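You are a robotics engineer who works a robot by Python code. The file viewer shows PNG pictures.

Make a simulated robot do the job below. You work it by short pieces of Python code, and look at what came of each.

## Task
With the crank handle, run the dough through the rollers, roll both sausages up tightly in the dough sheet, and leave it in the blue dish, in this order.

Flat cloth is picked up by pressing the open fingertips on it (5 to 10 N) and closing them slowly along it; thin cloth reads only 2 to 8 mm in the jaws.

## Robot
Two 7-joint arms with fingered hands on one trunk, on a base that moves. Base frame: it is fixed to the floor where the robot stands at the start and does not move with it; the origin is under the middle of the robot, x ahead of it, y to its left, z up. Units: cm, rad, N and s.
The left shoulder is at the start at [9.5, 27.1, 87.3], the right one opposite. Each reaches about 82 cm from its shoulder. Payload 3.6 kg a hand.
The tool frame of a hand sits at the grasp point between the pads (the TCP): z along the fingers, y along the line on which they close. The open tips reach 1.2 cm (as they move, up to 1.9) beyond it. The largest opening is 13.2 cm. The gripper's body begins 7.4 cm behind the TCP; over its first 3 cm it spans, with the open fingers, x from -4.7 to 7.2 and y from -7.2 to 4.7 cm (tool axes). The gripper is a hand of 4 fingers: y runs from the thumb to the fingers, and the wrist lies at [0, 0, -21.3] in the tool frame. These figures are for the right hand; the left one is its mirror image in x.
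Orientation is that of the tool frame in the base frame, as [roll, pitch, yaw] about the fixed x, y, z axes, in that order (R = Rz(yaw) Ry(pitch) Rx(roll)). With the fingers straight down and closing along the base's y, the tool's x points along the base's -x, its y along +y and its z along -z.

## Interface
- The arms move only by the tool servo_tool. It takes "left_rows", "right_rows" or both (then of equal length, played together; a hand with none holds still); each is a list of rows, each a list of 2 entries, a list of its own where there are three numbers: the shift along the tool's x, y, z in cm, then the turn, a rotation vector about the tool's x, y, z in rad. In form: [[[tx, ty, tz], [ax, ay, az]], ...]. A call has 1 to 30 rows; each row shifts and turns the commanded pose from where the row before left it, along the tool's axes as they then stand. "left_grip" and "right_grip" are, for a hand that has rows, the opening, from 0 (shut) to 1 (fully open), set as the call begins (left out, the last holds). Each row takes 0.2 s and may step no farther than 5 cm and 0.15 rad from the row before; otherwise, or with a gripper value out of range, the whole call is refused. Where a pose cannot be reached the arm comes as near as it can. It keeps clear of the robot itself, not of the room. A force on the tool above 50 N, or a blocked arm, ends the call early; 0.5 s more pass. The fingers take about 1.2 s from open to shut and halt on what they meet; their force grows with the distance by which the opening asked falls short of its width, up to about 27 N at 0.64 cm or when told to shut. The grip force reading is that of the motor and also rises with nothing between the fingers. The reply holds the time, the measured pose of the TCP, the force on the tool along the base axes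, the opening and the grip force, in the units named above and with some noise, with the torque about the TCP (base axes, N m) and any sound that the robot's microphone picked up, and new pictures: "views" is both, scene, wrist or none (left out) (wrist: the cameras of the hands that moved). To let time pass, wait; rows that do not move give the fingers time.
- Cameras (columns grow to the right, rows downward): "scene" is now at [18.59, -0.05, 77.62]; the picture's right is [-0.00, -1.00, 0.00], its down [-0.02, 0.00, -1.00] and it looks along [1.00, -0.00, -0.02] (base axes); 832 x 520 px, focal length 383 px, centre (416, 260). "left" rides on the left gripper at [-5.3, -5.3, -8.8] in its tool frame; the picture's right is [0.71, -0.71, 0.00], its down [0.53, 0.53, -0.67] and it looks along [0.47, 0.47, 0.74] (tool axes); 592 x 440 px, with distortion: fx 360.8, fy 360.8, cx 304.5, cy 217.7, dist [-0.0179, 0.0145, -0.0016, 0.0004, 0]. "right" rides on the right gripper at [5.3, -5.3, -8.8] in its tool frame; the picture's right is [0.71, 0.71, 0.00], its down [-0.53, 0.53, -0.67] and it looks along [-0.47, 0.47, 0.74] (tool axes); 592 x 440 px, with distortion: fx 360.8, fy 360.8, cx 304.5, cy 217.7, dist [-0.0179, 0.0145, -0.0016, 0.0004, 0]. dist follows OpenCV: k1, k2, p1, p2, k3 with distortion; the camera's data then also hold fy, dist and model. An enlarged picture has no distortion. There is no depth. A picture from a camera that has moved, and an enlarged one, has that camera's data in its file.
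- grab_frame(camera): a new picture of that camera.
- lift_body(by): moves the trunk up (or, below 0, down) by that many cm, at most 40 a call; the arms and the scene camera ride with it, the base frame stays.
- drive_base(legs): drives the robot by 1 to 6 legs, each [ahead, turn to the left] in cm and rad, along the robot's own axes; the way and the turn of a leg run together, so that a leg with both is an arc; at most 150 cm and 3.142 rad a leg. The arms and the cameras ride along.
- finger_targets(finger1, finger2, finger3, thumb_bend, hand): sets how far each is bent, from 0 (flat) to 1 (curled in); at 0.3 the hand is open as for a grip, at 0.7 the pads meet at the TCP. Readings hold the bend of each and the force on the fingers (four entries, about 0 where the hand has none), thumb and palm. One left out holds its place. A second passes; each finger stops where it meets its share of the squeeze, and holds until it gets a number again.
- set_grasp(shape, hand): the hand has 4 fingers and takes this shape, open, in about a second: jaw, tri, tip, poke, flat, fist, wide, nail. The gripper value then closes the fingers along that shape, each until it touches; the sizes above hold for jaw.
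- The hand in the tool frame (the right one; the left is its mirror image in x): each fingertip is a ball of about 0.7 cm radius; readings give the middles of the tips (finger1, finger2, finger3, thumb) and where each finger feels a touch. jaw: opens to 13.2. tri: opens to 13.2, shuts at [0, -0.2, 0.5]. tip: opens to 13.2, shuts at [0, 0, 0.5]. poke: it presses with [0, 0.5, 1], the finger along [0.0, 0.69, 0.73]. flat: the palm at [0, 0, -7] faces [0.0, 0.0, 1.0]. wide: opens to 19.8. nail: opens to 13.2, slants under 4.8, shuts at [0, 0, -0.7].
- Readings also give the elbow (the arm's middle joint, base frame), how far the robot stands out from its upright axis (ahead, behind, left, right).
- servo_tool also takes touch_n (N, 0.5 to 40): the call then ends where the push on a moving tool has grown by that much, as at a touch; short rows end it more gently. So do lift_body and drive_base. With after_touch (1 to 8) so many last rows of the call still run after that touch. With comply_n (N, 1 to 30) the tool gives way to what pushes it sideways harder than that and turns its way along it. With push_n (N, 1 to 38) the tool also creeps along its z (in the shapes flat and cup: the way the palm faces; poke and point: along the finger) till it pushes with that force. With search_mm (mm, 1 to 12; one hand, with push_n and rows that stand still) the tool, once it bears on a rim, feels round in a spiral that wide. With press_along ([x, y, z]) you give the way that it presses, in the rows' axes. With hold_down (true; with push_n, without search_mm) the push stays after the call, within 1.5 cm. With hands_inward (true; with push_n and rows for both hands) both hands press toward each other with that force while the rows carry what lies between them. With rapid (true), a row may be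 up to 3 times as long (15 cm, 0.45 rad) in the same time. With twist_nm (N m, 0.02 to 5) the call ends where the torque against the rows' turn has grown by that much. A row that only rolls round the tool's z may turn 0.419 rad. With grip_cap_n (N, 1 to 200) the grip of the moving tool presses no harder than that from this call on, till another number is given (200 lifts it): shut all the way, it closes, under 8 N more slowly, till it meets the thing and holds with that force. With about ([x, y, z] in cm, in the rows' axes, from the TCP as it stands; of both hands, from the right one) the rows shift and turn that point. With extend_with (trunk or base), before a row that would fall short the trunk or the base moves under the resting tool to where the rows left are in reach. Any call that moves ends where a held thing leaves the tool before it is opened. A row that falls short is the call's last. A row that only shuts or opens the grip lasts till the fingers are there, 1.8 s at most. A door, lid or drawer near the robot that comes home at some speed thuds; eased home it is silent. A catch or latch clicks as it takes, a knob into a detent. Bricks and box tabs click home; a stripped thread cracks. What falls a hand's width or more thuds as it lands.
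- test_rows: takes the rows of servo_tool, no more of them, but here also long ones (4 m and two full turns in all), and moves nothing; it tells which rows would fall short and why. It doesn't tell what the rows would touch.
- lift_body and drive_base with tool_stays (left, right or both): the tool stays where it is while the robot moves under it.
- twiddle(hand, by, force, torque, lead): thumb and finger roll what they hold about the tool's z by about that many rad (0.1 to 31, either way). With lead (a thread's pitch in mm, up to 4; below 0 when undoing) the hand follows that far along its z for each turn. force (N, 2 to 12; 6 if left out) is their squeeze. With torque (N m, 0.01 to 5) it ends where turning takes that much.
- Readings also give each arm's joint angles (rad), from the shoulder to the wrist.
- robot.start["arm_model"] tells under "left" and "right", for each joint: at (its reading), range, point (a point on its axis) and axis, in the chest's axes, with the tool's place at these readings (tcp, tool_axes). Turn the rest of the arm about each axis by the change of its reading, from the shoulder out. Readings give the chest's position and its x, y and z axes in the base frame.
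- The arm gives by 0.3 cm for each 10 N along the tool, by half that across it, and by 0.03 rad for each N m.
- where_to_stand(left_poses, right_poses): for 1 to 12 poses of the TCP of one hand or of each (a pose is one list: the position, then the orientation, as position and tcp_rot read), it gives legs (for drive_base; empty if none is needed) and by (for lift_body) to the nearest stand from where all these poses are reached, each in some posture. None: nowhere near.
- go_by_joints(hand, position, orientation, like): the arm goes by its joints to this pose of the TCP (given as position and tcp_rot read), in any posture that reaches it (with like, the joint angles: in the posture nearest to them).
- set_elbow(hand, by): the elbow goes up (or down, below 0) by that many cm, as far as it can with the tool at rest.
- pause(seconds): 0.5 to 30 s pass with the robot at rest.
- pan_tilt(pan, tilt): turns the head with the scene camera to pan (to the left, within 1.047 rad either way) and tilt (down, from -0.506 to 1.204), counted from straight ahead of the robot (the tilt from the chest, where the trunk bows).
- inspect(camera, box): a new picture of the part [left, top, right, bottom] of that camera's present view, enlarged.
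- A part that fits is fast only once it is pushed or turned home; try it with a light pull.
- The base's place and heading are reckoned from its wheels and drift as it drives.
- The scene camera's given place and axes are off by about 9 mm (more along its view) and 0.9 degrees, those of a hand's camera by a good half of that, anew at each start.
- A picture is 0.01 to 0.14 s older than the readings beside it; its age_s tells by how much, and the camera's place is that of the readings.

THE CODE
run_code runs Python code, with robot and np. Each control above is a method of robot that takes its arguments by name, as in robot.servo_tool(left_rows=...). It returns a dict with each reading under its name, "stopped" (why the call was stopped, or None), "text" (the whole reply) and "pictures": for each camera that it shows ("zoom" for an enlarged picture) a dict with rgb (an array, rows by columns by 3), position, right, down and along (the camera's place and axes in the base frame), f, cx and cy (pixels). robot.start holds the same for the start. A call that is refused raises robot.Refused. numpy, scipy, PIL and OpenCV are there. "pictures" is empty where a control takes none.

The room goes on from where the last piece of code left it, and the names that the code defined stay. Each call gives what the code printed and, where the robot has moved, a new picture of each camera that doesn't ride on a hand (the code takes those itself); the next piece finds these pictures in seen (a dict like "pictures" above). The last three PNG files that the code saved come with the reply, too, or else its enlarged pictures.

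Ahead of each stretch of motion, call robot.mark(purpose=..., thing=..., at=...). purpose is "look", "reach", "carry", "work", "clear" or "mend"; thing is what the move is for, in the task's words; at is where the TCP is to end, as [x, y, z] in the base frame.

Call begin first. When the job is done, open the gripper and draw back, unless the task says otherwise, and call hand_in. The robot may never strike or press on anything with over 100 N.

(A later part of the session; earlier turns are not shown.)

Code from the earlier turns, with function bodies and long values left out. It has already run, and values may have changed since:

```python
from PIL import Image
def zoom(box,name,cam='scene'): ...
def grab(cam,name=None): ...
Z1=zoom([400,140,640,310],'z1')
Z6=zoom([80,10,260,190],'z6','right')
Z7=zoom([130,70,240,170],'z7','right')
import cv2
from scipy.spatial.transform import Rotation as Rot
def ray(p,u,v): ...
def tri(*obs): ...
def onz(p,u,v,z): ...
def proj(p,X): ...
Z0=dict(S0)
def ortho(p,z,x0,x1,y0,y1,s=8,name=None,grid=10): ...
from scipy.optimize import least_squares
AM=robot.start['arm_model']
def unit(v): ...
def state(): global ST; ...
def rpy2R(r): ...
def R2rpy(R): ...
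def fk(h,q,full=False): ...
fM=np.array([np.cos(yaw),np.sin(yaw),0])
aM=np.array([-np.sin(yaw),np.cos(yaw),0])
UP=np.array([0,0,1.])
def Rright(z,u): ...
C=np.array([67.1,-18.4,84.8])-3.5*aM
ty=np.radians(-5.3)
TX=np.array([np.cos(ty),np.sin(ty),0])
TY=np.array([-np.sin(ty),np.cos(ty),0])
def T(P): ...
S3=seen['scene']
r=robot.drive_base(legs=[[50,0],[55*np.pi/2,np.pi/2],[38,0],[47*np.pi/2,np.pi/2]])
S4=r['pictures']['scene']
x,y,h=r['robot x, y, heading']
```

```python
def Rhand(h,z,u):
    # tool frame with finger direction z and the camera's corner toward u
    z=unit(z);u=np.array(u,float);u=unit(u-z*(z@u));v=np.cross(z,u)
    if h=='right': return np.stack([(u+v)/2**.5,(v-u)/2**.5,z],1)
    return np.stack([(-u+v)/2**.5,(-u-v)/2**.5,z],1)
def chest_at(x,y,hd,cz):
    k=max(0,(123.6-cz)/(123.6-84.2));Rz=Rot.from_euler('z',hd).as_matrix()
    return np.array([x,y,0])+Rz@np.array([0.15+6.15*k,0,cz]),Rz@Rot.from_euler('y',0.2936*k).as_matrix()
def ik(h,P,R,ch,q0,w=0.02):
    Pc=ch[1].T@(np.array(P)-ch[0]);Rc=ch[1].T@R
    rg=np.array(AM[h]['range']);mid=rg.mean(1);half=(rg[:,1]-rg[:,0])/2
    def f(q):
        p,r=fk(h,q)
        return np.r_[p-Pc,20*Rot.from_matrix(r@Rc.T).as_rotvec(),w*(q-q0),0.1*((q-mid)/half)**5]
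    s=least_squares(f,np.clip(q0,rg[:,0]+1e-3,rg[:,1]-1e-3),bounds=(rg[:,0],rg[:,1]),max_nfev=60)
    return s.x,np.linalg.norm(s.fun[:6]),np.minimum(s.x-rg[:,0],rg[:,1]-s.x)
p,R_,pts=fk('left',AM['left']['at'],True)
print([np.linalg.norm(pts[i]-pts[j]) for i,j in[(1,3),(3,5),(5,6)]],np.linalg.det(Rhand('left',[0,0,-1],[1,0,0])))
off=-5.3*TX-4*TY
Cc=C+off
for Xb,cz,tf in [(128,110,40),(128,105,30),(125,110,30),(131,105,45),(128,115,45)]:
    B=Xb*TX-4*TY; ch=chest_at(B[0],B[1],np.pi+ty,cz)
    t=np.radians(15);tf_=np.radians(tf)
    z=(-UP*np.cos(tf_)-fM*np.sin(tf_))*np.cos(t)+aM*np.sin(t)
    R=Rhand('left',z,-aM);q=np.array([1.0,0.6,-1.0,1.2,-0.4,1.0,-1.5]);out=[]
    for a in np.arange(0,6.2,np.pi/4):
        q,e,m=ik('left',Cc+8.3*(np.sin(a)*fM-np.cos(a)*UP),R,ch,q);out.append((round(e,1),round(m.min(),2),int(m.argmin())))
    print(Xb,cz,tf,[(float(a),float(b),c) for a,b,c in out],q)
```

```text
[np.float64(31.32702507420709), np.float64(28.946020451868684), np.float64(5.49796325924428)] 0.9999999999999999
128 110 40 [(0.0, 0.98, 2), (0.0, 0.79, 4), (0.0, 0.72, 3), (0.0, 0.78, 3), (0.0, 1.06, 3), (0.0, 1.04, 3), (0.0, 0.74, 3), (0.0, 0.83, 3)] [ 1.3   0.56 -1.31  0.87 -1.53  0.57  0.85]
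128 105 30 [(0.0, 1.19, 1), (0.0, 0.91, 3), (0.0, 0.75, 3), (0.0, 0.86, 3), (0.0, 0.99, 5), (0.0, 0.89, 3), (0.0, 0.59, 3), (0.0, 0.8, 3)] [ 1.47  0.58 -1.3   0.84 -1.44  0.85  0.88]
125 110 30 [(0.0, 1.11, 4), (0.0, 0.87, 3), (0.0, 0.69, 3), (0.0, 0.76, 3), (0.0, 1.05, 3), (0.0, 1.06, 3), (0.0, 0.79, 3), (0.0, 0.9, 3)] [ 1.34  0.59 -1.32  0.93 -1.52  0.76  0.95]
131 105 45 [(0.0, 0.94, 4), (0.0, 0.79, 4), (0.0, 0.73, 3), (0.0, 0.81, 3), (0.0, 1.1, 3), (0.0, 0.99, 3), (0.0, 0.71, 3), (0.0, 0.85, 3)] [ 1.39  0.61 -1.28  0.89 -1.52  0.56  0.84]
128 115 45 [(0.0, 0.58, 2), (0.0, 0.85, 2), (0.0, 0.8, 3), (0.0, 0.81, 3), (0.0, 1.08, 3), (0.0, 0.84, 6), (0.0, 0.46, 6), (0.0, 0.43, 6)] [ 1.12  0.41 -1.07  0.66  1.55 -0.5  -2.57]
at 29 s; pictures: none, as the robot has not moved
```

```python
r=robot.drive_base(legs=[[35,0],[17*np.radians(92.5),np.radians(92.5)]])
print(r['robot x, y, heading'],r['stands out'],r['stopped'])
x,y,h=r['robot x, y, heading']; print(T(np.array([x,y,0])),np.degrees(h-ty))
r=robot.pan_tilt(pan=0,tilt=0.85)
S5=r['pictures']['scene']
L5=grab('left','l5')
```

```text
[133.1, -13.5, 3.054] [56.7, 25.5, 39.1, 34.8] None
[133.78  -1.15   0.  ] 180.2813106329534
at 37 s; pictures: scene, l5.png
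```

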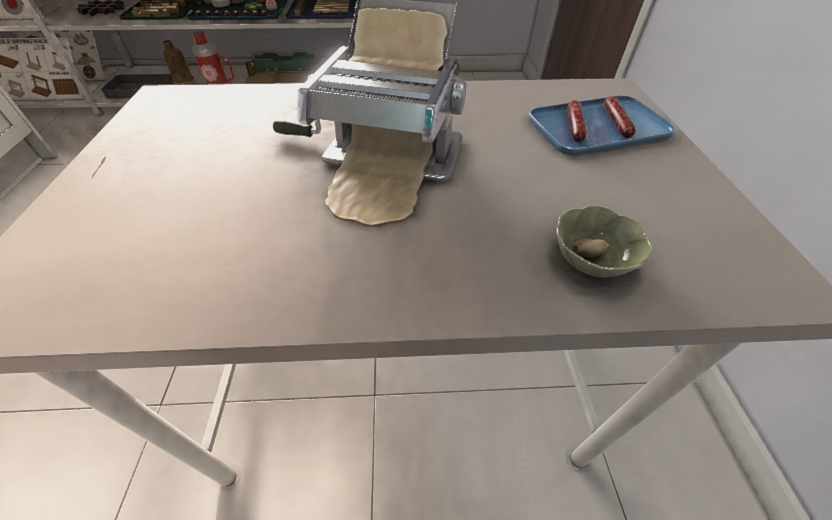

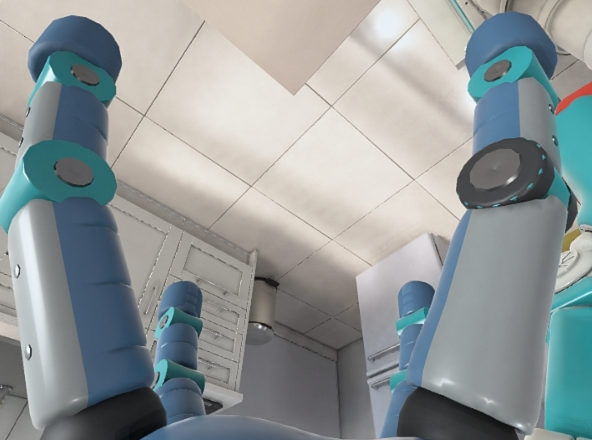

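```python
Z10=zoom([260,0,480,235],'z10')
Z11=zoom([400,0,592,150],'z11','left')
for n,P in dict(e1=onz(S5,0,356,74.6),e2=onz(S5,831,324,74.6),e3=onz(S5,416,342,74.6),c1=onz(S5,141,86,74.6),c2=onz(S5,627,78,74.6),tip=onz(S5,372,224,74.6),l=onz(S5,326,203,74.6),r=onz(S5,414,211,74.6),cornerL=onz(L5,296,95,74.6),b=onz(L5,450,0,15),b2=onz(L5,470,30,15)).items(): print(n,P,T(P))
ortho(S5,74.6,35,110,-65,50,8,'o1');
```

```text
e1 [ 95.84 -50.45  74.6 ] [100.09 -41.38  74.6 ]
e2 [99.87 32.13 74.6 ] [96.47 41.22 74.6 ]
e3 [ 98.01 -10.43  74.6 ] [98.56 -1.33 74.6 ]
c1 [ 37.45 -58.65  74.6 ] [ 42.71 -54.94  74.6 ]
c2 [42.68 37.33 74.6 ] [39.05 41.11 74.6 ]
tip [ 80.66 -14.48  74.6 ] [81.65 -6.96 74.6 ]
l [ 75.97 -20.59  74.6 ] [ 77.55 -13.49  74.6 ]
r [78.67 -8.9  74.6 ] [79.15 -1.6  74.6 ]
cornerL [ 96.55 -61.48  74.6 ] [101.82 -52.3   74.6 ]
b [130.86 -24.87  15.  ] [132.6  -12.67  15.  ]
b2 [143.88 -25.91  15.  ] [145.66 -12.51  15.  ]
at 37 s; pictures: z10.png, z11.png, o1.png
```

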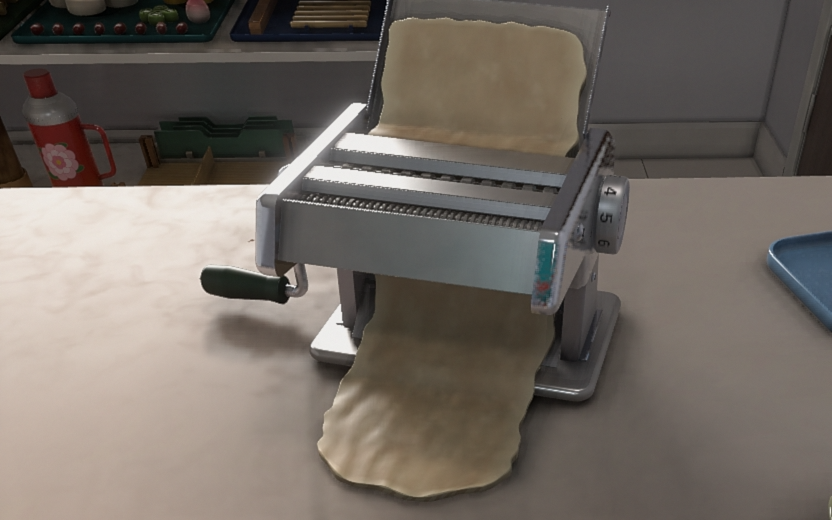

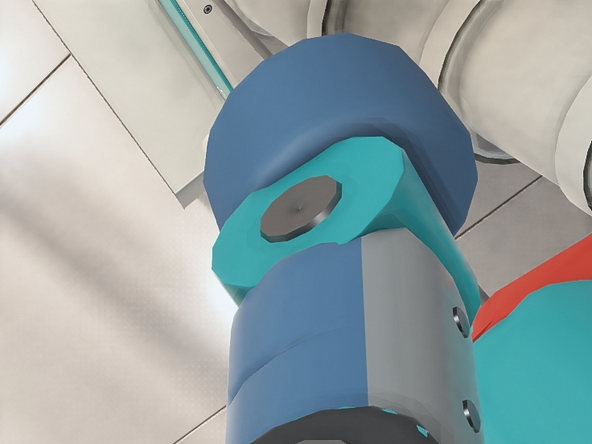

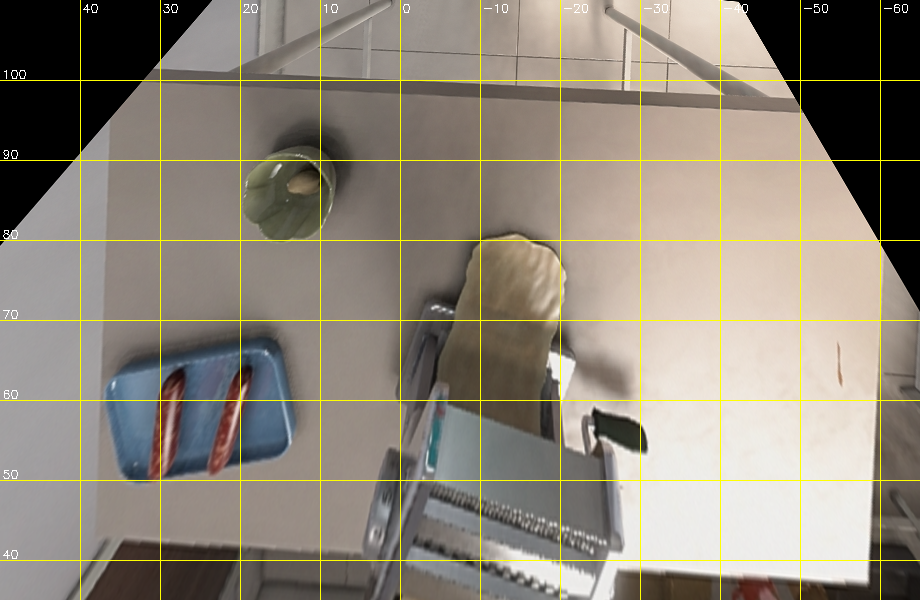

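```python
robot.mark(purpose='reach',thing='crank handle',at=[60,-27,90])
r=robot.drive_base(legs=[[7.5,0]])
print(r['robot x, y, heading'],r['stopped'])
S6=r['pictures']['scene']
Z12=zoom([240,40,400,140],'z12')
r=robot.lift_body(by=-12)
print(r['text'])
LAST=r
S7=grab('scene')
Z13=zoom([240,0,400,100],'z13')
```

```text
[125.93, -12.95, 3.046] None
time_s: 40.3
left_position: [74.35, -39.57, 130.75]
left_tcp_rot: [3.137, 0.003, -0.093]
left_contact_force: [-0.2, 1.0, 0.4]
left_torque: [0.02, -0.01, -0.03]
left_grip_width: 13.18
left_grip_force: 0.1
left_shape: jaw
left_bend: [0.3, 0.3, 0.3, 0.3]
left_finger forces: [0.1, 0.0, 0.0, 0.1, 0.0, 0.1]
left_fingertips: [[-7.29, -0.04, 0.43], [-0.06, 7.23, 0.48], [7.32, -0.02, 0.55], [-0.03, -7.37, 0.48]]
left_joint angles: [2.524, 0.815, -2.328, 0.661, -0.602, 2.012, -1.407]
left_elbow: [99.04, -44.08, 137.58]
right_position: [91.33, -3.93, 132.03]
right_tcp_rot: [-3.141, -0.005, -0.102]
right_contact_force: [0.6, -0.4, 0.2]
right_torque: [0.01, 0.02, 0.02]
right_grip_width: 13.18
right_grip_force: 0.0
right_shape: jaw
right_bend: [0.3, 0.3, 0.3, 0.3]
right_finger forces: [0.0, 0.0, 0.0, 0.0, 0.1, 0.0]
right_fingertips: [[7.2, -0.01, 0.52], [-0.05, 7.2, 0.51], [-7.24, 0.04, 0.43], [0.06, -7.31, 0.55]]
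right_joint angles: [2.538, 0.656, -1.487, 1.066, 2.45, -2.012, -0.438]
right_elbow: [105.55, 16.24, 139.16]
trunk travel left (down, up): [-37.8, 29.7]
robot x, y, heading: [125.93, -12.95, 3.046]
stands out: [56.6, 25.2, 40.6, 34.7]
chest position: [124.51, -13.02, 110.15]
chest axes: [[-0.9943, 0.0953, -0.0477], [-0.0954, -0.9954, 0.0001], [-0.0475, 0.0046, 0.9989]]
head pan, tilt: [0.0, 0.85]
at 40 s; pictures: scene, z12.png, z13.png
```

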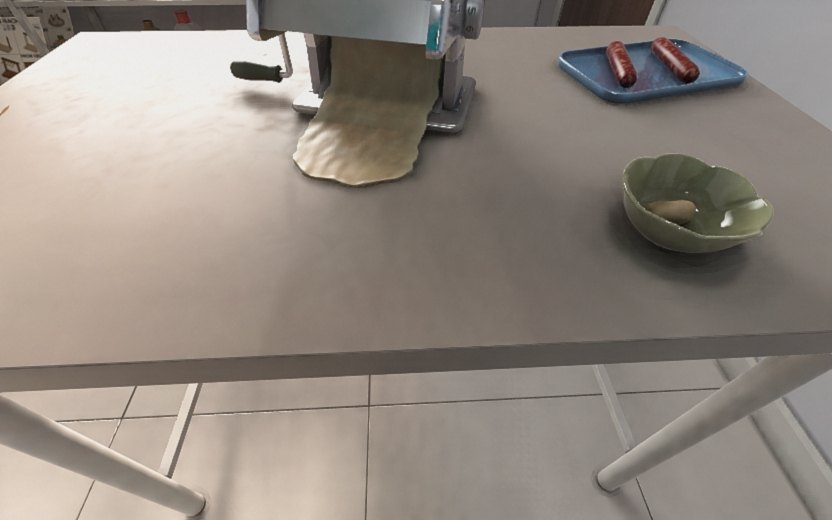

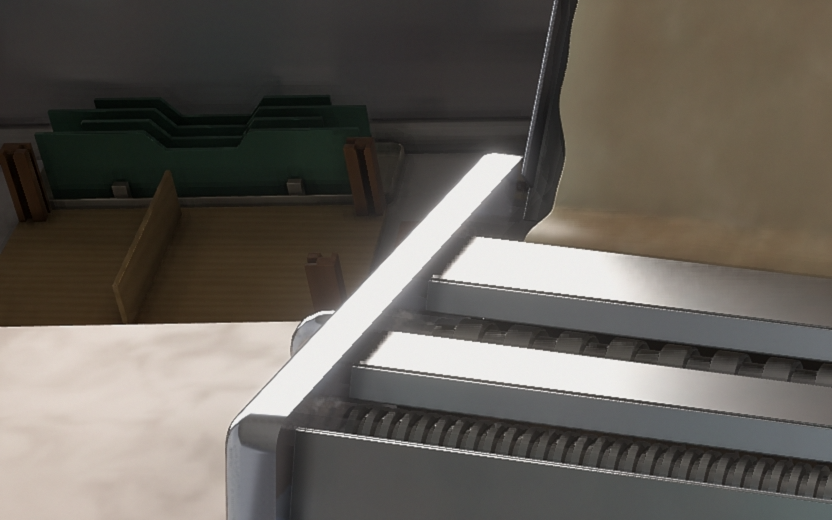

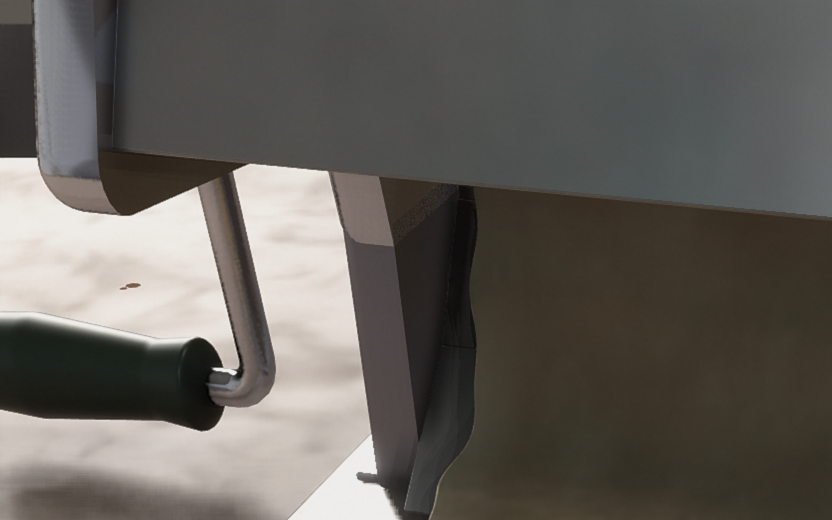

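```python
r=robot.pan_tilt(pan=0.0,tilt=0.55);LAST=r
S8=r['pictures']['scene']
Z14=zoom([220,100,380,250],'z14')
Image.fromarray(S6['rgb']).crop((240,90,400,190)).resize((960,600),Image.BICUBIC).save('c6.png')
print(S8['position'],S6['position'])
```

```text
[107.87 -11.39  99.05] [109.58 -11.54 108.5 ]
at 41 s; pictures: scene, z14.png, c6.png
```

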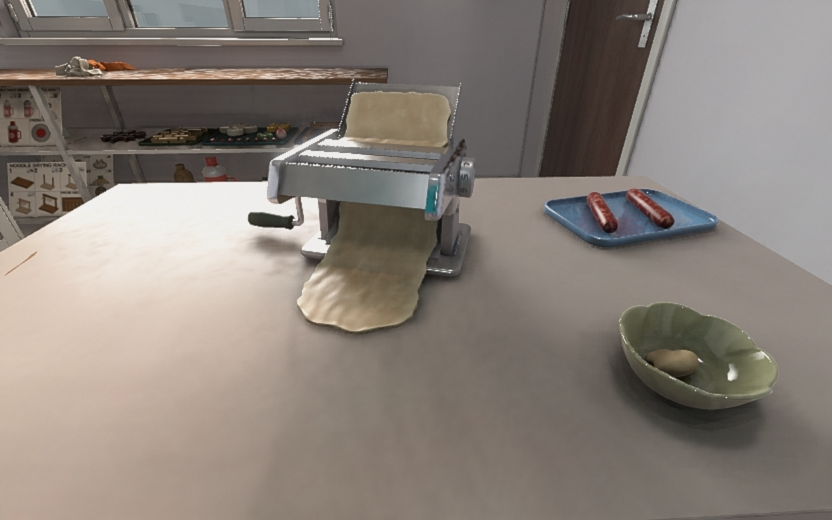

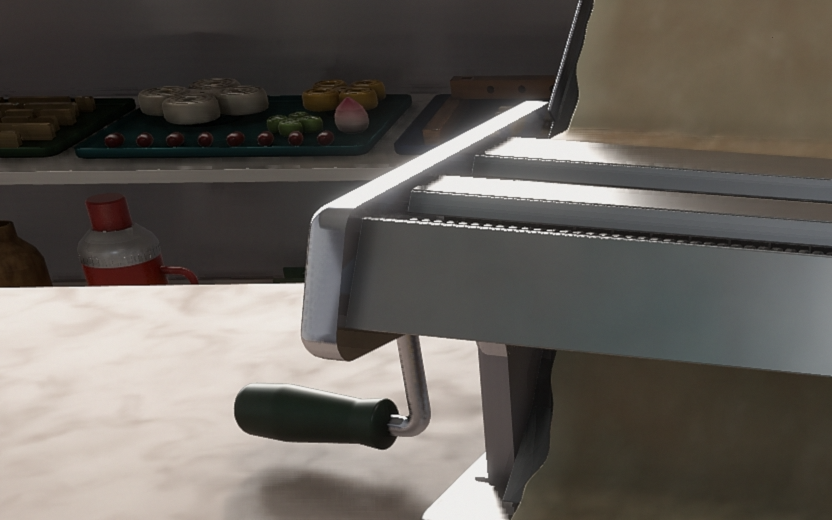

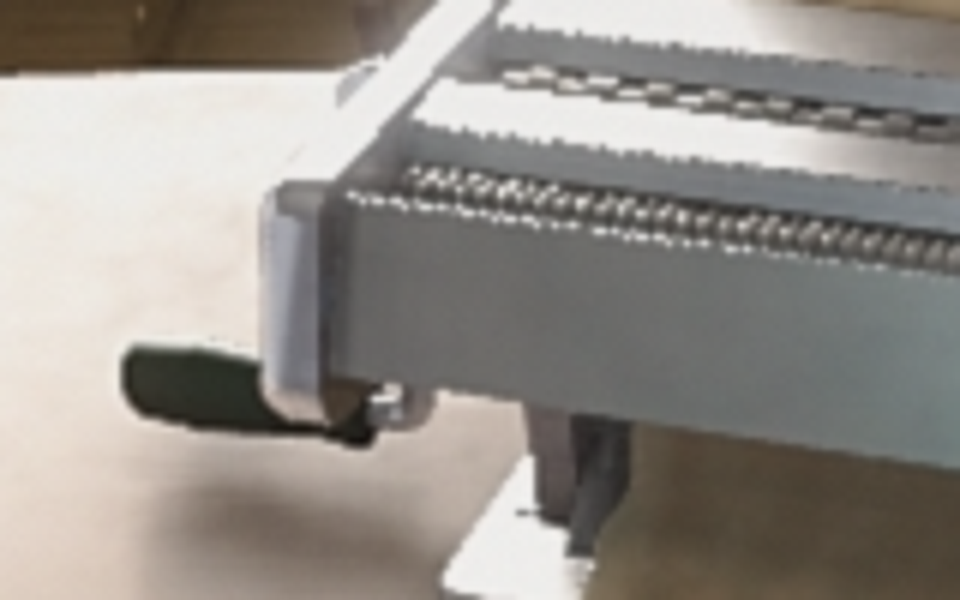

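```python
from scipy.spatial.transform import Slerp
from scipy.interpolate import CubicSpline, PchipInterpolator
CMD={}
def meas(h,r=None):
    r=r or LAST
    return np.array(r[h+'_position'],float),rpy2R(r[h+'_tcp_rot'])
for h in('left','right'): CMD[h]=meas(h)
def rows_of(start,poses):
    P,R=start;rows=[]
    for Q,S in poses:
        rows.append([[float(x) for x in R.T@(Q-P)],[float(x) for x in Rot.from_matrix(R.T@S).as_rotvec()]]);P,R=Q,S
    return rows
def path(start,wps,step=3.5,ang=0.12,n=None,ease=True):
    wps=[start]+[(np.array(p,float),R) for p,R in wps]
    d=[0]
    for (p,R),(q,S) in zip(wps[:-1],wps[1:]):
        d.append(d[-1]+max(np.linalg.norm(q-p)/step,np.linalg.norm(Rot.from_matrix(R.T@S).as_rotvec())/ang,1e-3))
    d=np.array(d);sp=PchipInterpolator(d,np.array([p for p,_ in wps]));sl=Slerp(d,Rot.from_matrix([R for _,R in wps]))
    if n is None: n=max(1,int(np.ceil(d[-1]*(1.15 if ease else 1))))
    s=np.arange(1,n+1)/n
    if ease and n>3: s=s-0.15*np.sin(2*np.pi*s)/(2*np.pi)
    s=np.clip(s*d[-1],0,d[-1])
    return [(sp(x),sl(x).as_matrix()) for x in s]
def brief(r,hs):
    for h in hs:
        print(h,'P',r[h+'_position'],'F',r[h+'_contact_force'],'Tq',r[h+'_torque'],'w',r[h+'_grip_width'],'gf',r[h+'_grip_force'],'ff',r[h+'_finger forces'],'q',r[h+'_joint angles'],'err',meas(h,r)[0]-CMD[h][0],round(float(np.linalg.norm(Rot.from_matrix(meas(h,r)[1].T@CMD[h][1]).as_rotvec())),3))
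    if r['stopped']: print('STOPPED',r['stopped'])
def play(left=None,right=None,quiet=False,**kw):
    global LAST
    ps={h:p for h,p in(('left',left),('right',right)) if p is not None}
    n=max(len(p) for p in ps.values())
    ps={h:list(p)+[p[-1]]*(n-len(p)) for h,p in ps.items()}
    views=kw.pop('views',None)
    for i in range(0,n,30):
        a={h+'_rows':rows_of(CMD[h],p[i:i+30]) for h,p in ps.items()}
        if views and i+30>=n: a['views']=views
        r=robot.servo_tool(**a,**kw);LAST=r
        for h,p in ps.items():
            CMD[h]=p[i:i+30][-1]
            if r['stopped'] or 'push_n' in kw or 'comply_n' in kw: CMD[h]=meas(h,r)
        if r['stopped']: break
    if not quiet: brief(r,ps)
    return r
def test(h,poses):
    return robot.test_rows(**{h+'_rows':rows_of(CMD[h],poses)})['text']
def save(p,name): Image.fromarray(p['rgb']).save(name+'.png'); return p
tip=onz(Z14,240,409,76.6);root=onz(Z14,390,423,76.6)
print(tip,root,np.linalg.norm(tip-root),np.degrees(np.arctan2(*(root-tip)[1::-1])))
print(tri((Z14,392,423),(Z10,287,289)),tri((Z14,392,423),(Z13,212,384)))
yaw=np.radians(-19.5); fM=np.array([np.cos(yaw),np.sin(yaw),0]); aM=np.array([-np.sin(yaw),np.cos(yaw),0])
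G=root-3.6*aM
def Rcrank(tf,t=15):
    t=np.radians(t);tf=np.radians(tf)
    return Rhand('left',(-UP*np.cos(tf)-fM*np.sin(tf))*np.cos(t)+aM*np.sin(t),-aM)
ch=(np.array(LAST['chest position']),np.array(LAST['chest axes']).T)
print(ch)
for tf in(10,20,30,40):
    q=np.array([1.3,0.56,-1.31,0.87,-1.53,0.57,0.85]);out=[]
    for a in np.arange(0,6.2,np.pi/4):
        q,e,m=ik('left',G+8.3*UP+8.3*(np.sin(a)*fM-np.cos(a)*UP),Rcrank(tf),ch,q);out.append((round(float(e),1),round(float(m.min()),2),int(m.argmin())))
    print(tf,out)
Rg=Rcrank(15)
P1=G-22*Rg[:,2]-3*aM
pp=path(CMD['left'],[(P1,Rg)])
print(P1,len(pp),test('left',pp))
```

```text
[ 58.51 -29.45  76.6 ] [ 60.35 -23.37  76.6 ] 6.351238517481892 73.18365062177267
(array([ 60.64, -23.31,  76.67]), [0.1, 0.1]) (array([ 53.47, -24.99,  73.34]), [0.03, 0.03])
(array([124.54, -12.99, 110.18]), array([[-0.99, -0.1 , -0.05],
       [ 0.1 , -1.  ,  0.  ],
       [-0.05,  0.  ,  1.  ]]))
10 [(0.0, 0.45, 3), (0.0, 0.93, 5), (0.0, 0.89, 5), (0.0, 0.8, 5), (0.0, 0.7, 5), (2.2, 0.16, 3), (4.1, 0.16, 3), (3.1, 0.16, 3)]
20 [(0.0, 0.86, 3), (0.0, 1.13, 5), (0.0, 0.96, 3), (0.0, 0.96, 5), (0.0, 0.88, 5), (0.0, 0.32, 3), (1.9, 0.16, 3), (0.9, 0.16, 3)]
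30 [(0.0, 1.08, 3), (0.0, 1.01, 3), (0.0, 0.82, 3), (0.0, 0.9, 3), (0.0, 1.07, 5), (0.0, 0.82, 3), (0.0, 0.36, 3), (0.0, 0.6, 3)]
40 [(0.0, 1.09, 4), (0.0, 0.81, 4), (0.0, 0.72, 3), (0.0, 0.77, 3), (0.0, 1.04, 3), (0.0, 1.06, 3), (0.0, 0.77, 3), (0.0, 0.86, 3)]
[ 61.43 -36.79  97.13] 21 every row is in reach
left fingertips at the last pose, as now bent (base frame): [[64.2, -42.8, 94.2], [68.1, -33.7, 96.7], [58.7, -30.3, 99.4], [54.8, -39.5, 96.8]]
at 41 s; pictures: scene
```

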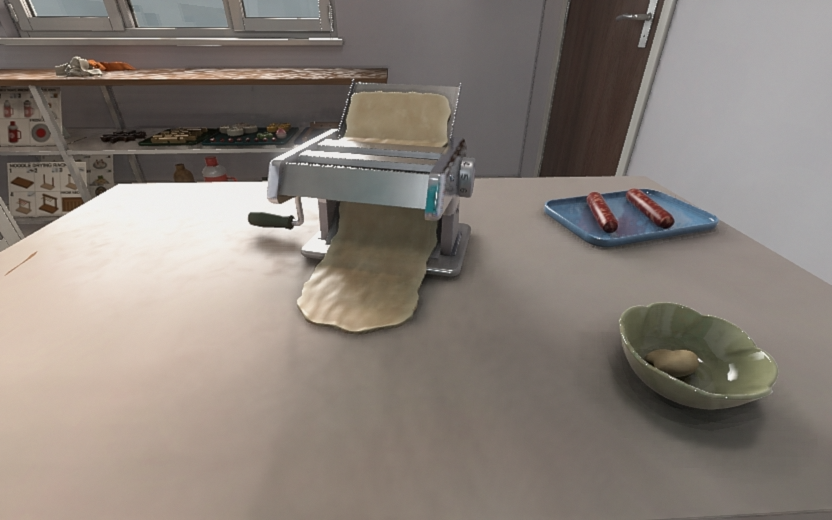

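```python
P1=G-17*Rg[:,2]-9*aM
robot.mark(purpose='reach',thing='crank handle',at=[float(x) for x in G])
pp=path(CMD['left'],[(P1,Rg)])
r=play(left=pp,left_grip=0.5,views='wrist')
LA=save(r['pictures']['left'],'la'); print(r['left_fingertips'],r['left_bend'])
```

```text
left P [58.72, -40.73, 92.58] F [-0.4, -0.2, 0.8] Tq [0.02, -0.01, -0.01] w 6.56 gf 0.1 ff [0.0, 0.0, 0.0, 0.0, 0.0, 0.0] q [1.801, 0.915, -2.176, 0.92, -0.478, 1.031, 0.471] err [0.04 0.08 0.12] 0.006
[[-3.9, -0.07, 0.55], [-0.01, 3.98, 0.57], [3.91, -0.03, 0.45], [-0.04, -4.0, 0.52]] [0.5, 0.5, 0.5, 0.5]
at 47 s; pictures: scene, la.png
```

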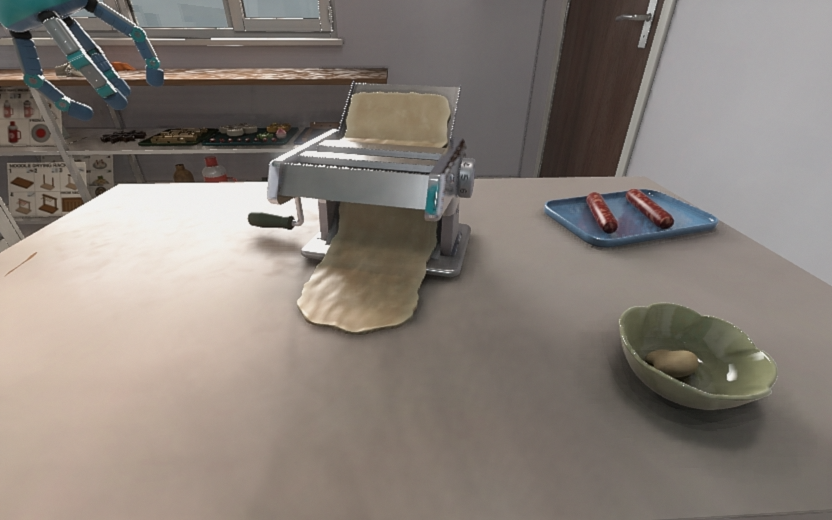

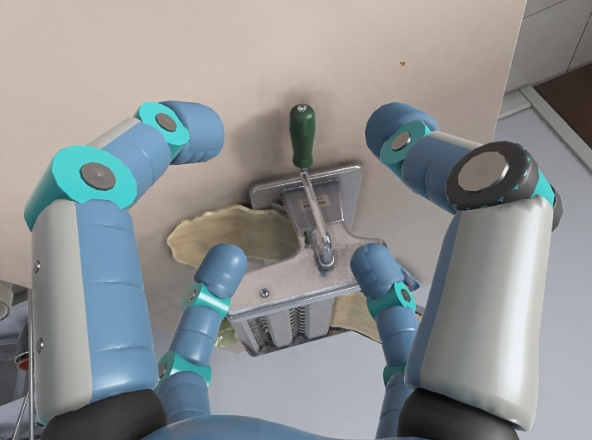

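```python
ZA=zoom([215,90,415,300],'za','left')
ZB=zoom([0,0,200,125],'zb')
ZC=zoom([230,195,330,260],'zc')
```

```text
at 47 s; pictures: za.png, zb.png, zc.png
```

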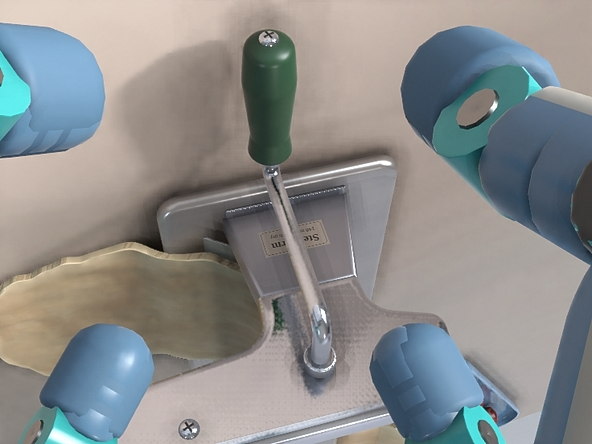

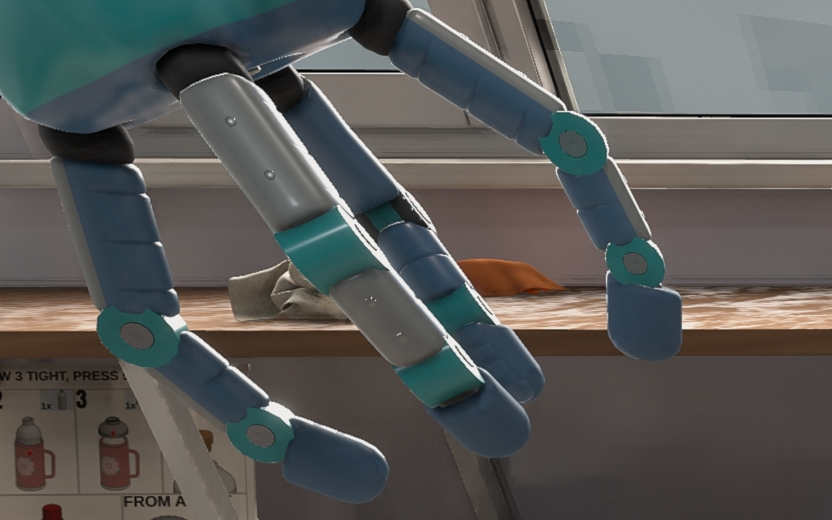

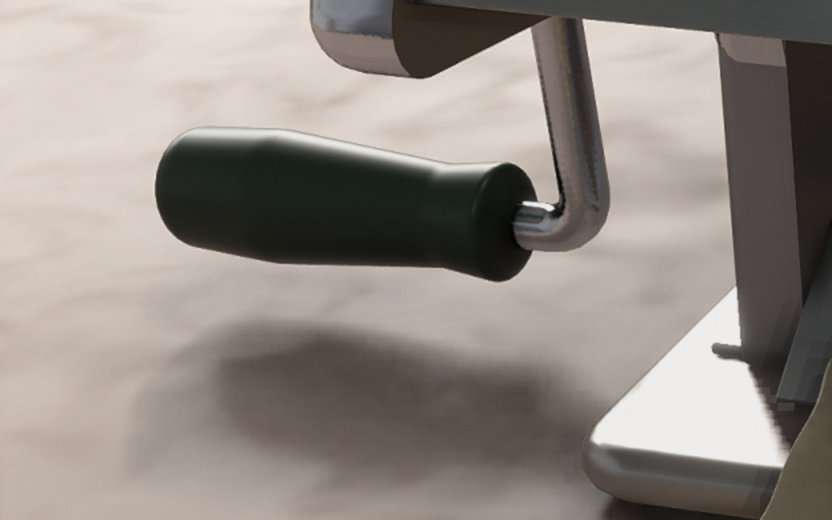

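```python
print('root',tri((ZC,521,224),(ZA,271,158)))
print('tip',tri((ZC,165,181),(ZA,269,40)))
print('elbow b',tri((ZC,580,220),(ZA,272,176)))
print('dough tip',tri((S8,355,331),(LA,167,241)))
print('spot',tri((Z13,133,286),(LA,402,63)))
print('base corner',tri((S8,303,252),(ZA,165,205)))
def tipsW(h,r=None):
    r=r or LAST;P,R=meas(h,r);return [P+R@np.array(t) for t in r[h+'_fingertips']]
def overlay(p,pts,name,rad=None,s=2):
    im=cv2.resize(np.ascontiguousarray(p['rgb']),None,fx=s,fy=s,interpolation=cv2.INTER_CUBIC)
    for X in pts:
        u=(proj(p,X))*s;c=(int(u[0]),int(u[1]))
        cv2.circle(im,c,2,(255,0,0),-1)
        if rad: cv2.circle(im,c,int(s*rad*p['f']/((np.array(X)-p['position'])@p['along'])),(255,255,0),1)
    Image.fromarray(im).save(name+'.png')
overlay(LA,tipsW('left'),'ov1',0.7)
overlay(ZB,tipsW('left'),'ov2',0.7,1)
```

```text
root (array([ 60.29, -23.35,  76.42]), [0.08, 0.08])
tip (array([ 58.08, -29.73,  76.43]), [0.11, 0.11])
elbow b (array([ 60.64, -22.31,  76.59]), [0.1, 0.1])
dough tip (array([ 80.15, -15.47,  73.26]), [1.23, 1.23])
spot (array([ 48.86, -27.56,  74.12]), [0.06, 0.06])
base corner (array([ 66.19, -21.51,  75.04]), [0.26, 0.26])
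at 47 s; pictures: ov1.png, ov2.png
```

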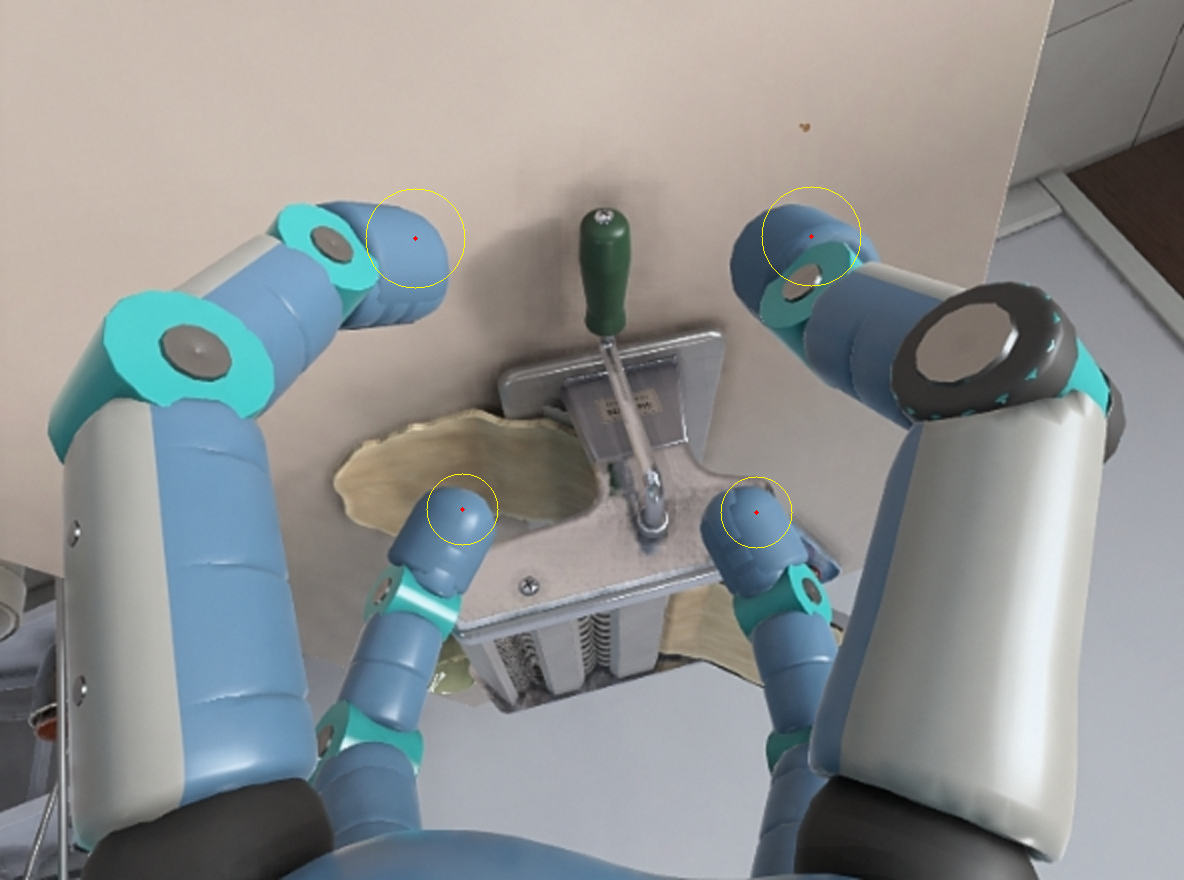

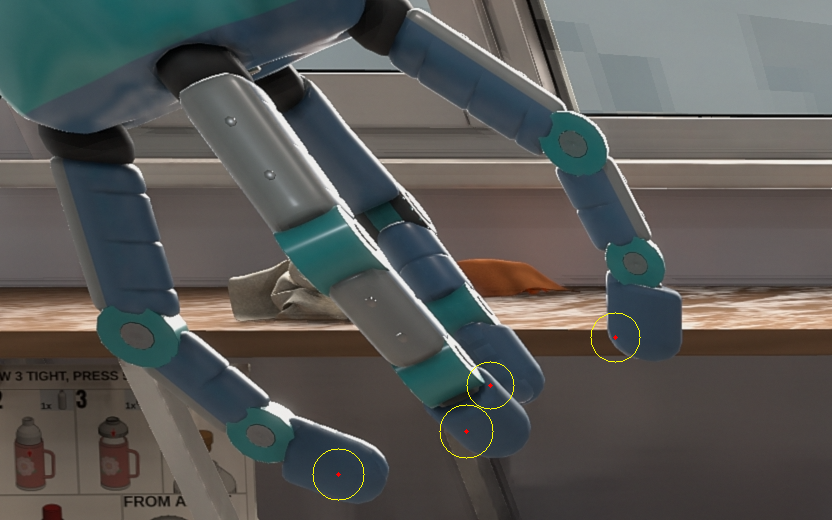

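```python
G=np.array([60.29,-23.35,76.42])-3.6*aM
pp=path(CMD['left'],[(G-7*Rg[:,2]-0.5*aM,Rg)],step=2.5)
r=play(left=pp,views='wrist')
LB=save(r['pictures']['left'],'lb')
ZD=zoom([205,90,425,400],'zd','left')
ZE=zoom([150,90,350,260],'ze'); TIPS_E=tipsW('left')
overlay(ZE,TIPS_E,'ze',0.7,1)
```

```text
left P [60.05, -29.41, 83.0] F [-0.1, 0.6, 0.4] Tq [0.02, 0.01, -0.01] w 6.56 gf 0.1 ff [0.0, 0.2, 0.0, 0.0, 0.1, 0.1] q [1.735, 0.689, -2.217, 1.009, -0.473, 0.754, 0.639] err [0.08 0.1  0.05] 0.006
at 49 s; pictures: scene, lb.png, zd.png, ze.png
```

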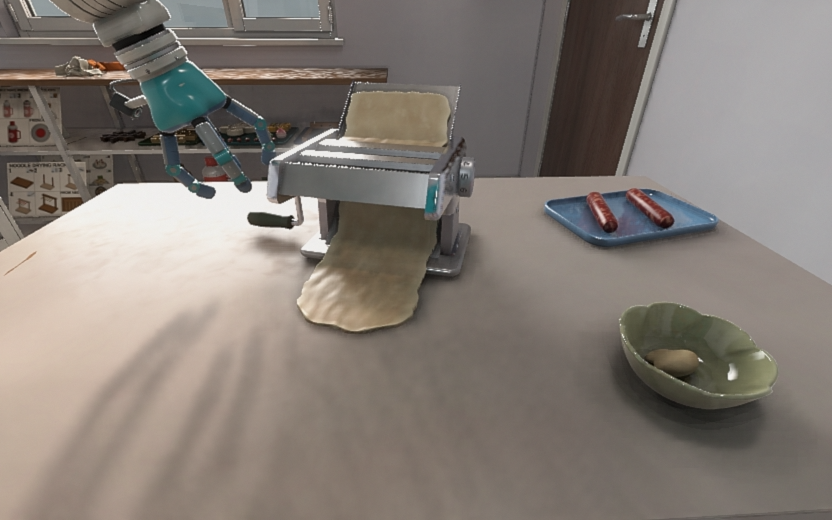

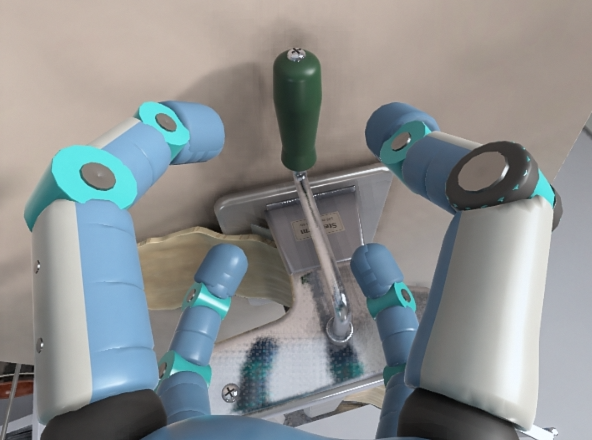

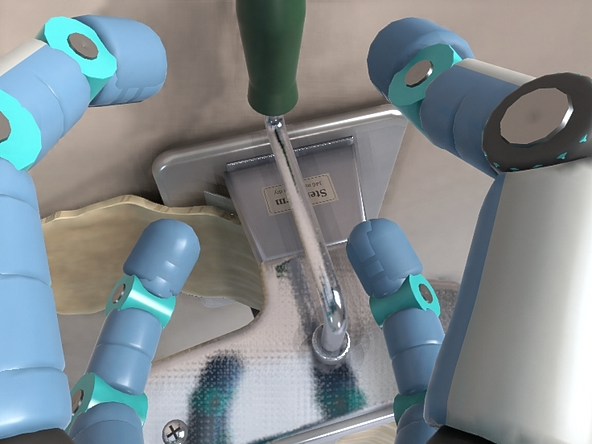

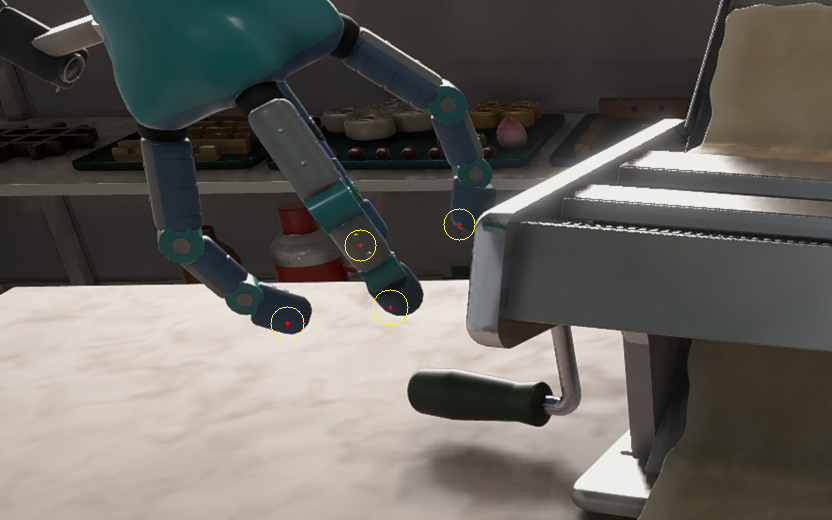

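```python
def corL(p):
    p=dict(p);p['position']=np.array(p['position'])+0.16*np.array(p['right'])-0.26*np.array(p['down']);return p
a_,b_,d_=corL(ZA),corL(LB),corL(ZD)
scr=tri((a_,268,38),(b_,296,53));print('tip screw',scr)
hub=tri((a_,320,361),(d_,331,341));print('hub',hub)
print('side screw',tri((a_,189,430),(d_,176,433)))
print('leg foot l',tri((a_,225,212),(d_,227,165)),'r',tri((a_,345,186),(d_,354,137)))
print('label',tri((a_,323,219),(d_,332,175)))
print('root',tri((a_,271,166),(d_,274,116)),tri((ZC,521,224),(d_,274,110)))
print('upper elbow',tri((a_,321,322),(d_,335,305)))
# first stand: radius
for P in [tri((Z0,497,261),(Z1,519,222)),tri((Z0,727,426),(Z1,713,431)),tri((Z0,580,424),(Z1,567,395)),tri((Z0,535,260),(Z1,555,230))]: print(P)
print('yaw base edge',np.degrees(np.arctan2(*(onz(a_,365,158,75.2)-onz(a_,185,197,75.2))[1::-1])),np.degrees(np.arctan2(*(onz(d_,395,104,75.2)-onz(d_,175,149,75.2))[1::-1])))
```

```text
tip screw (array([ 58.01, -29.72,  75.86]), [0.12, 0.12])
hub (array([ 61.83, -17.97,  83.97]), [0.09, 0.09])
side screw (array([ 67.9 , -20.53,  85.81]), [0.08, 0.08])
leg foot l (array([ 63.46, -20.88,  75.91]), [0.05, 0.05]) r (array([ 57.67, -14.53,  72.89]), [0.04, 0.04])
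label (array([ 59.37, -17.64,  76.5 ]), [0.09, 0.09])
root (array([ 58.84, -34.88,  85.92]), [0.08, 0.08]) (array([ 60.27, -23.41,  76.34]), [0.15, 0.15])
upper elbow (array([ 60.84, -20.59,  83.45]), [0.08, 0.08])
(array([ 68.89, -14.14,  85.13]), [0.12, 0.12])
(array([ 64.8 , -24.19,  76.51]), [0.17, 0.17])
(array([ 67.12, -17.88,  76.55]), [0.16, 0.16])
(array([ 68.27, -15.81,  85.09]), [0.25, 0.25])
yaw base edge 161.23474350188553 160.34866158074442
at 49 s; pictures: none, as the robot has not moved
```

```python
for z in(84.4,84.9,85.3):
    for p,u,v in((a_,320,361),(d_,331,341),(a_,321,322),(d_,335,305)):
        X=onz(p,u,v,z);print(z,X,'f',round(X@fM,2),'a',round(X@aM,2))
for z in(76.0,76.35):
    for p,u,v in((a_,268,38),(b_,296,53),(a_,271,158),(d_,274,108),(a_,272,176),(d_,275,124)):
        X=onz(p,u,v,z);print(z,X,'f',round(X@fM,2),'a',round(X@aM,2))
# first stand in machine axes
y0=np.radians(-22.5);f0=np.array([np.cos(y0),np.sin(y0),0]);a0=np.array([-np.sin(y0),np.cos(y0),0])
for n,X in(('hub',tri((Z0,497,261),(Z1,519,222),(Z6,223,163))[0]),('root',tri((Z0,580,424),(Z1,567,395),(Z6,225,68))[0]),('et',tri((Z0,551,263),(Z1,574,240),(Z6,202,122))[0]),('eb',tri((Z0,553,421),(Z1,545,384),(Z6,235,88))[0])): print(n,X@f0,X@a0,X[2])
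for n,u,v,z in(('hub',223,163,85.1),('et',206,130,85.1),('root',225,68,76.5),('eb',232,80,76.5),('doughedge',255,213,87.5),('doughedge',345,345,87.5),('rollerend',248,203,86)):
    X=onz(Z6,u,v,z);print(n,X@f0,X@a0)
```

```text
84.4 [ 61.61 -18.88  84.4 ] f 64.38 a 2.77
84.4 [ 61.62 -19.75  84.4 ] f 64.67 a 1.95
84.4 [ 60.53 -22.41  84.4 ] f 64.54 a -0.92
84.4 [ 60.49 -23.64  84.4 ] f 64.91 a -2.09
84.9 [ 61.45 -19.98  84.9 ] f 64.59 a 1.68
84.9 [ 61.27 -21.74  84.9 ] f 65.02 a -0.04
84.9 [ 60.4  -23.39  84.9 ] f 64.74 a -1.89
84.9 [ 60.26 -25.23  84.9 ] f 65.23 a -3.67
85.3 [ 61.32 -20.86  85.3 ] f 64.76 a 0.81
85.3 [ 61.   -23.34  85.3 ] f 65.29 a -1.64
85.3 [ 60.3  -24.17  85.3 ] f 64.91 a -2.65
85.3 [ 60.08 -26.5   85.3 ] f 65.48 a -4.93
76.0 [ 57.9 -29.8  76. ] f 64.52 a -8.76
76.0 [ 58.13 -29.86  76.  ] f 64.76 a -8.75
76.0 [ 60.11 -23.23  76.  ] f 64.42 a -1.83
76.0 [ 60.33 -23.32  76.  ] f 64.66 a -1.85
76.0 [ 60.5  -21.99  76.  ] f 64.37 a -0.54
76.0 [ 60.63 -22.37  76.  ] f 64.62 a -0.84
76.35 [ 57.88 -30.11  76.35] f 64.61 a -9.06
76.35 [ 58.13 -30.1   76.35] f 64.85 a -8.97
76.35 [ 60.06 -23.64  76.35] f 64.51 a -2.24
76.35 [ 60.28 -23.74  76.35] f 64.75 a -2.26
76.35 [ 60.44 -22.43  76.35] f 64.46 a -0.97
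76.35 [ 60.57 -22.81  76.35] f 64.71 a -1.28
hub 69.29663831532544 12.96390202996885 85.07271230089428
root 69.03654883025789 8.674965698752535 76.47009633722384
et 68.96281521783135 10.196604998951347 84.81932923269623
eb 69.20376057975068 9.997264681001985 76.63292990142988
hub 69.35842006820278 12.22957139246106
et 68.91369017636691 9.807727716149145
root 69.03575487962885 7.676510709497277
eb 69.10844971523194 8.609949161958548
doughedge 68.27907210671079 15.781999889066377
doughedge 68.63526265781096 28.007562433432494
rollerend 69.10836253601622 15.269467178610675
at 49 s; pictures: none, as the robot has not moved
```

```python
def onplane(p,u,v,n,d):
    o,w=ray(p,u,v);return o+w*(d-o@n)/(w@n)
for n,u,v in(('leg top l',260,298),('leg top r',356,277),('foot l',225,212),('foot r',345,186),('hub',320,368),('screw',189,430)):
    X=onplane(a_,u,v,aM,2.7);print(n,round(X@fM,2),round(X[2],2))
for n,u,v in(('base l',158,208),('base r',398,160)):
    X=onz(a_,u,v,75.0);print(n,round(X@fM,2),round(X@aM,2))
# chute/dough under the machine, tray foot
for n,p,u,v in(('tray foot',Z1,463,195),('cover edge',Z1,452,210)):
    X=onplane(p,u,v,a0,14.8);print(n,X@f0,X[2])
for n,u,v in(('dough under rollers',440,283),('chute top',440,297),('tray foot',440,200)):
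    X=onplane(Z0,u,v,a0,14.8);print(n,X@f0,X[2])
ortho(Z7,86,62,80,-18,6,35,'o1',grid=5);
```

```text
leg top l 66.18 80.51
leg top r 61.38 80.57
foot l 66.62 75.05
foot r 60.13 75.02
hub 64.49 84.77
screw 70.78 86.1
base l 69.92 1.32
base r 57.34 1.5
tray foot 60.39548012738618 89.94447172990714
cover edge 58.528311891753916 90.10596164813832
dough under rollers 61.25933831165272 83.13939735868935
chute top 61.27409875620996 82.49938178560319
tray foot 61.172184890655 86.91838561815675
at 49 s; pictures: o1.png
```

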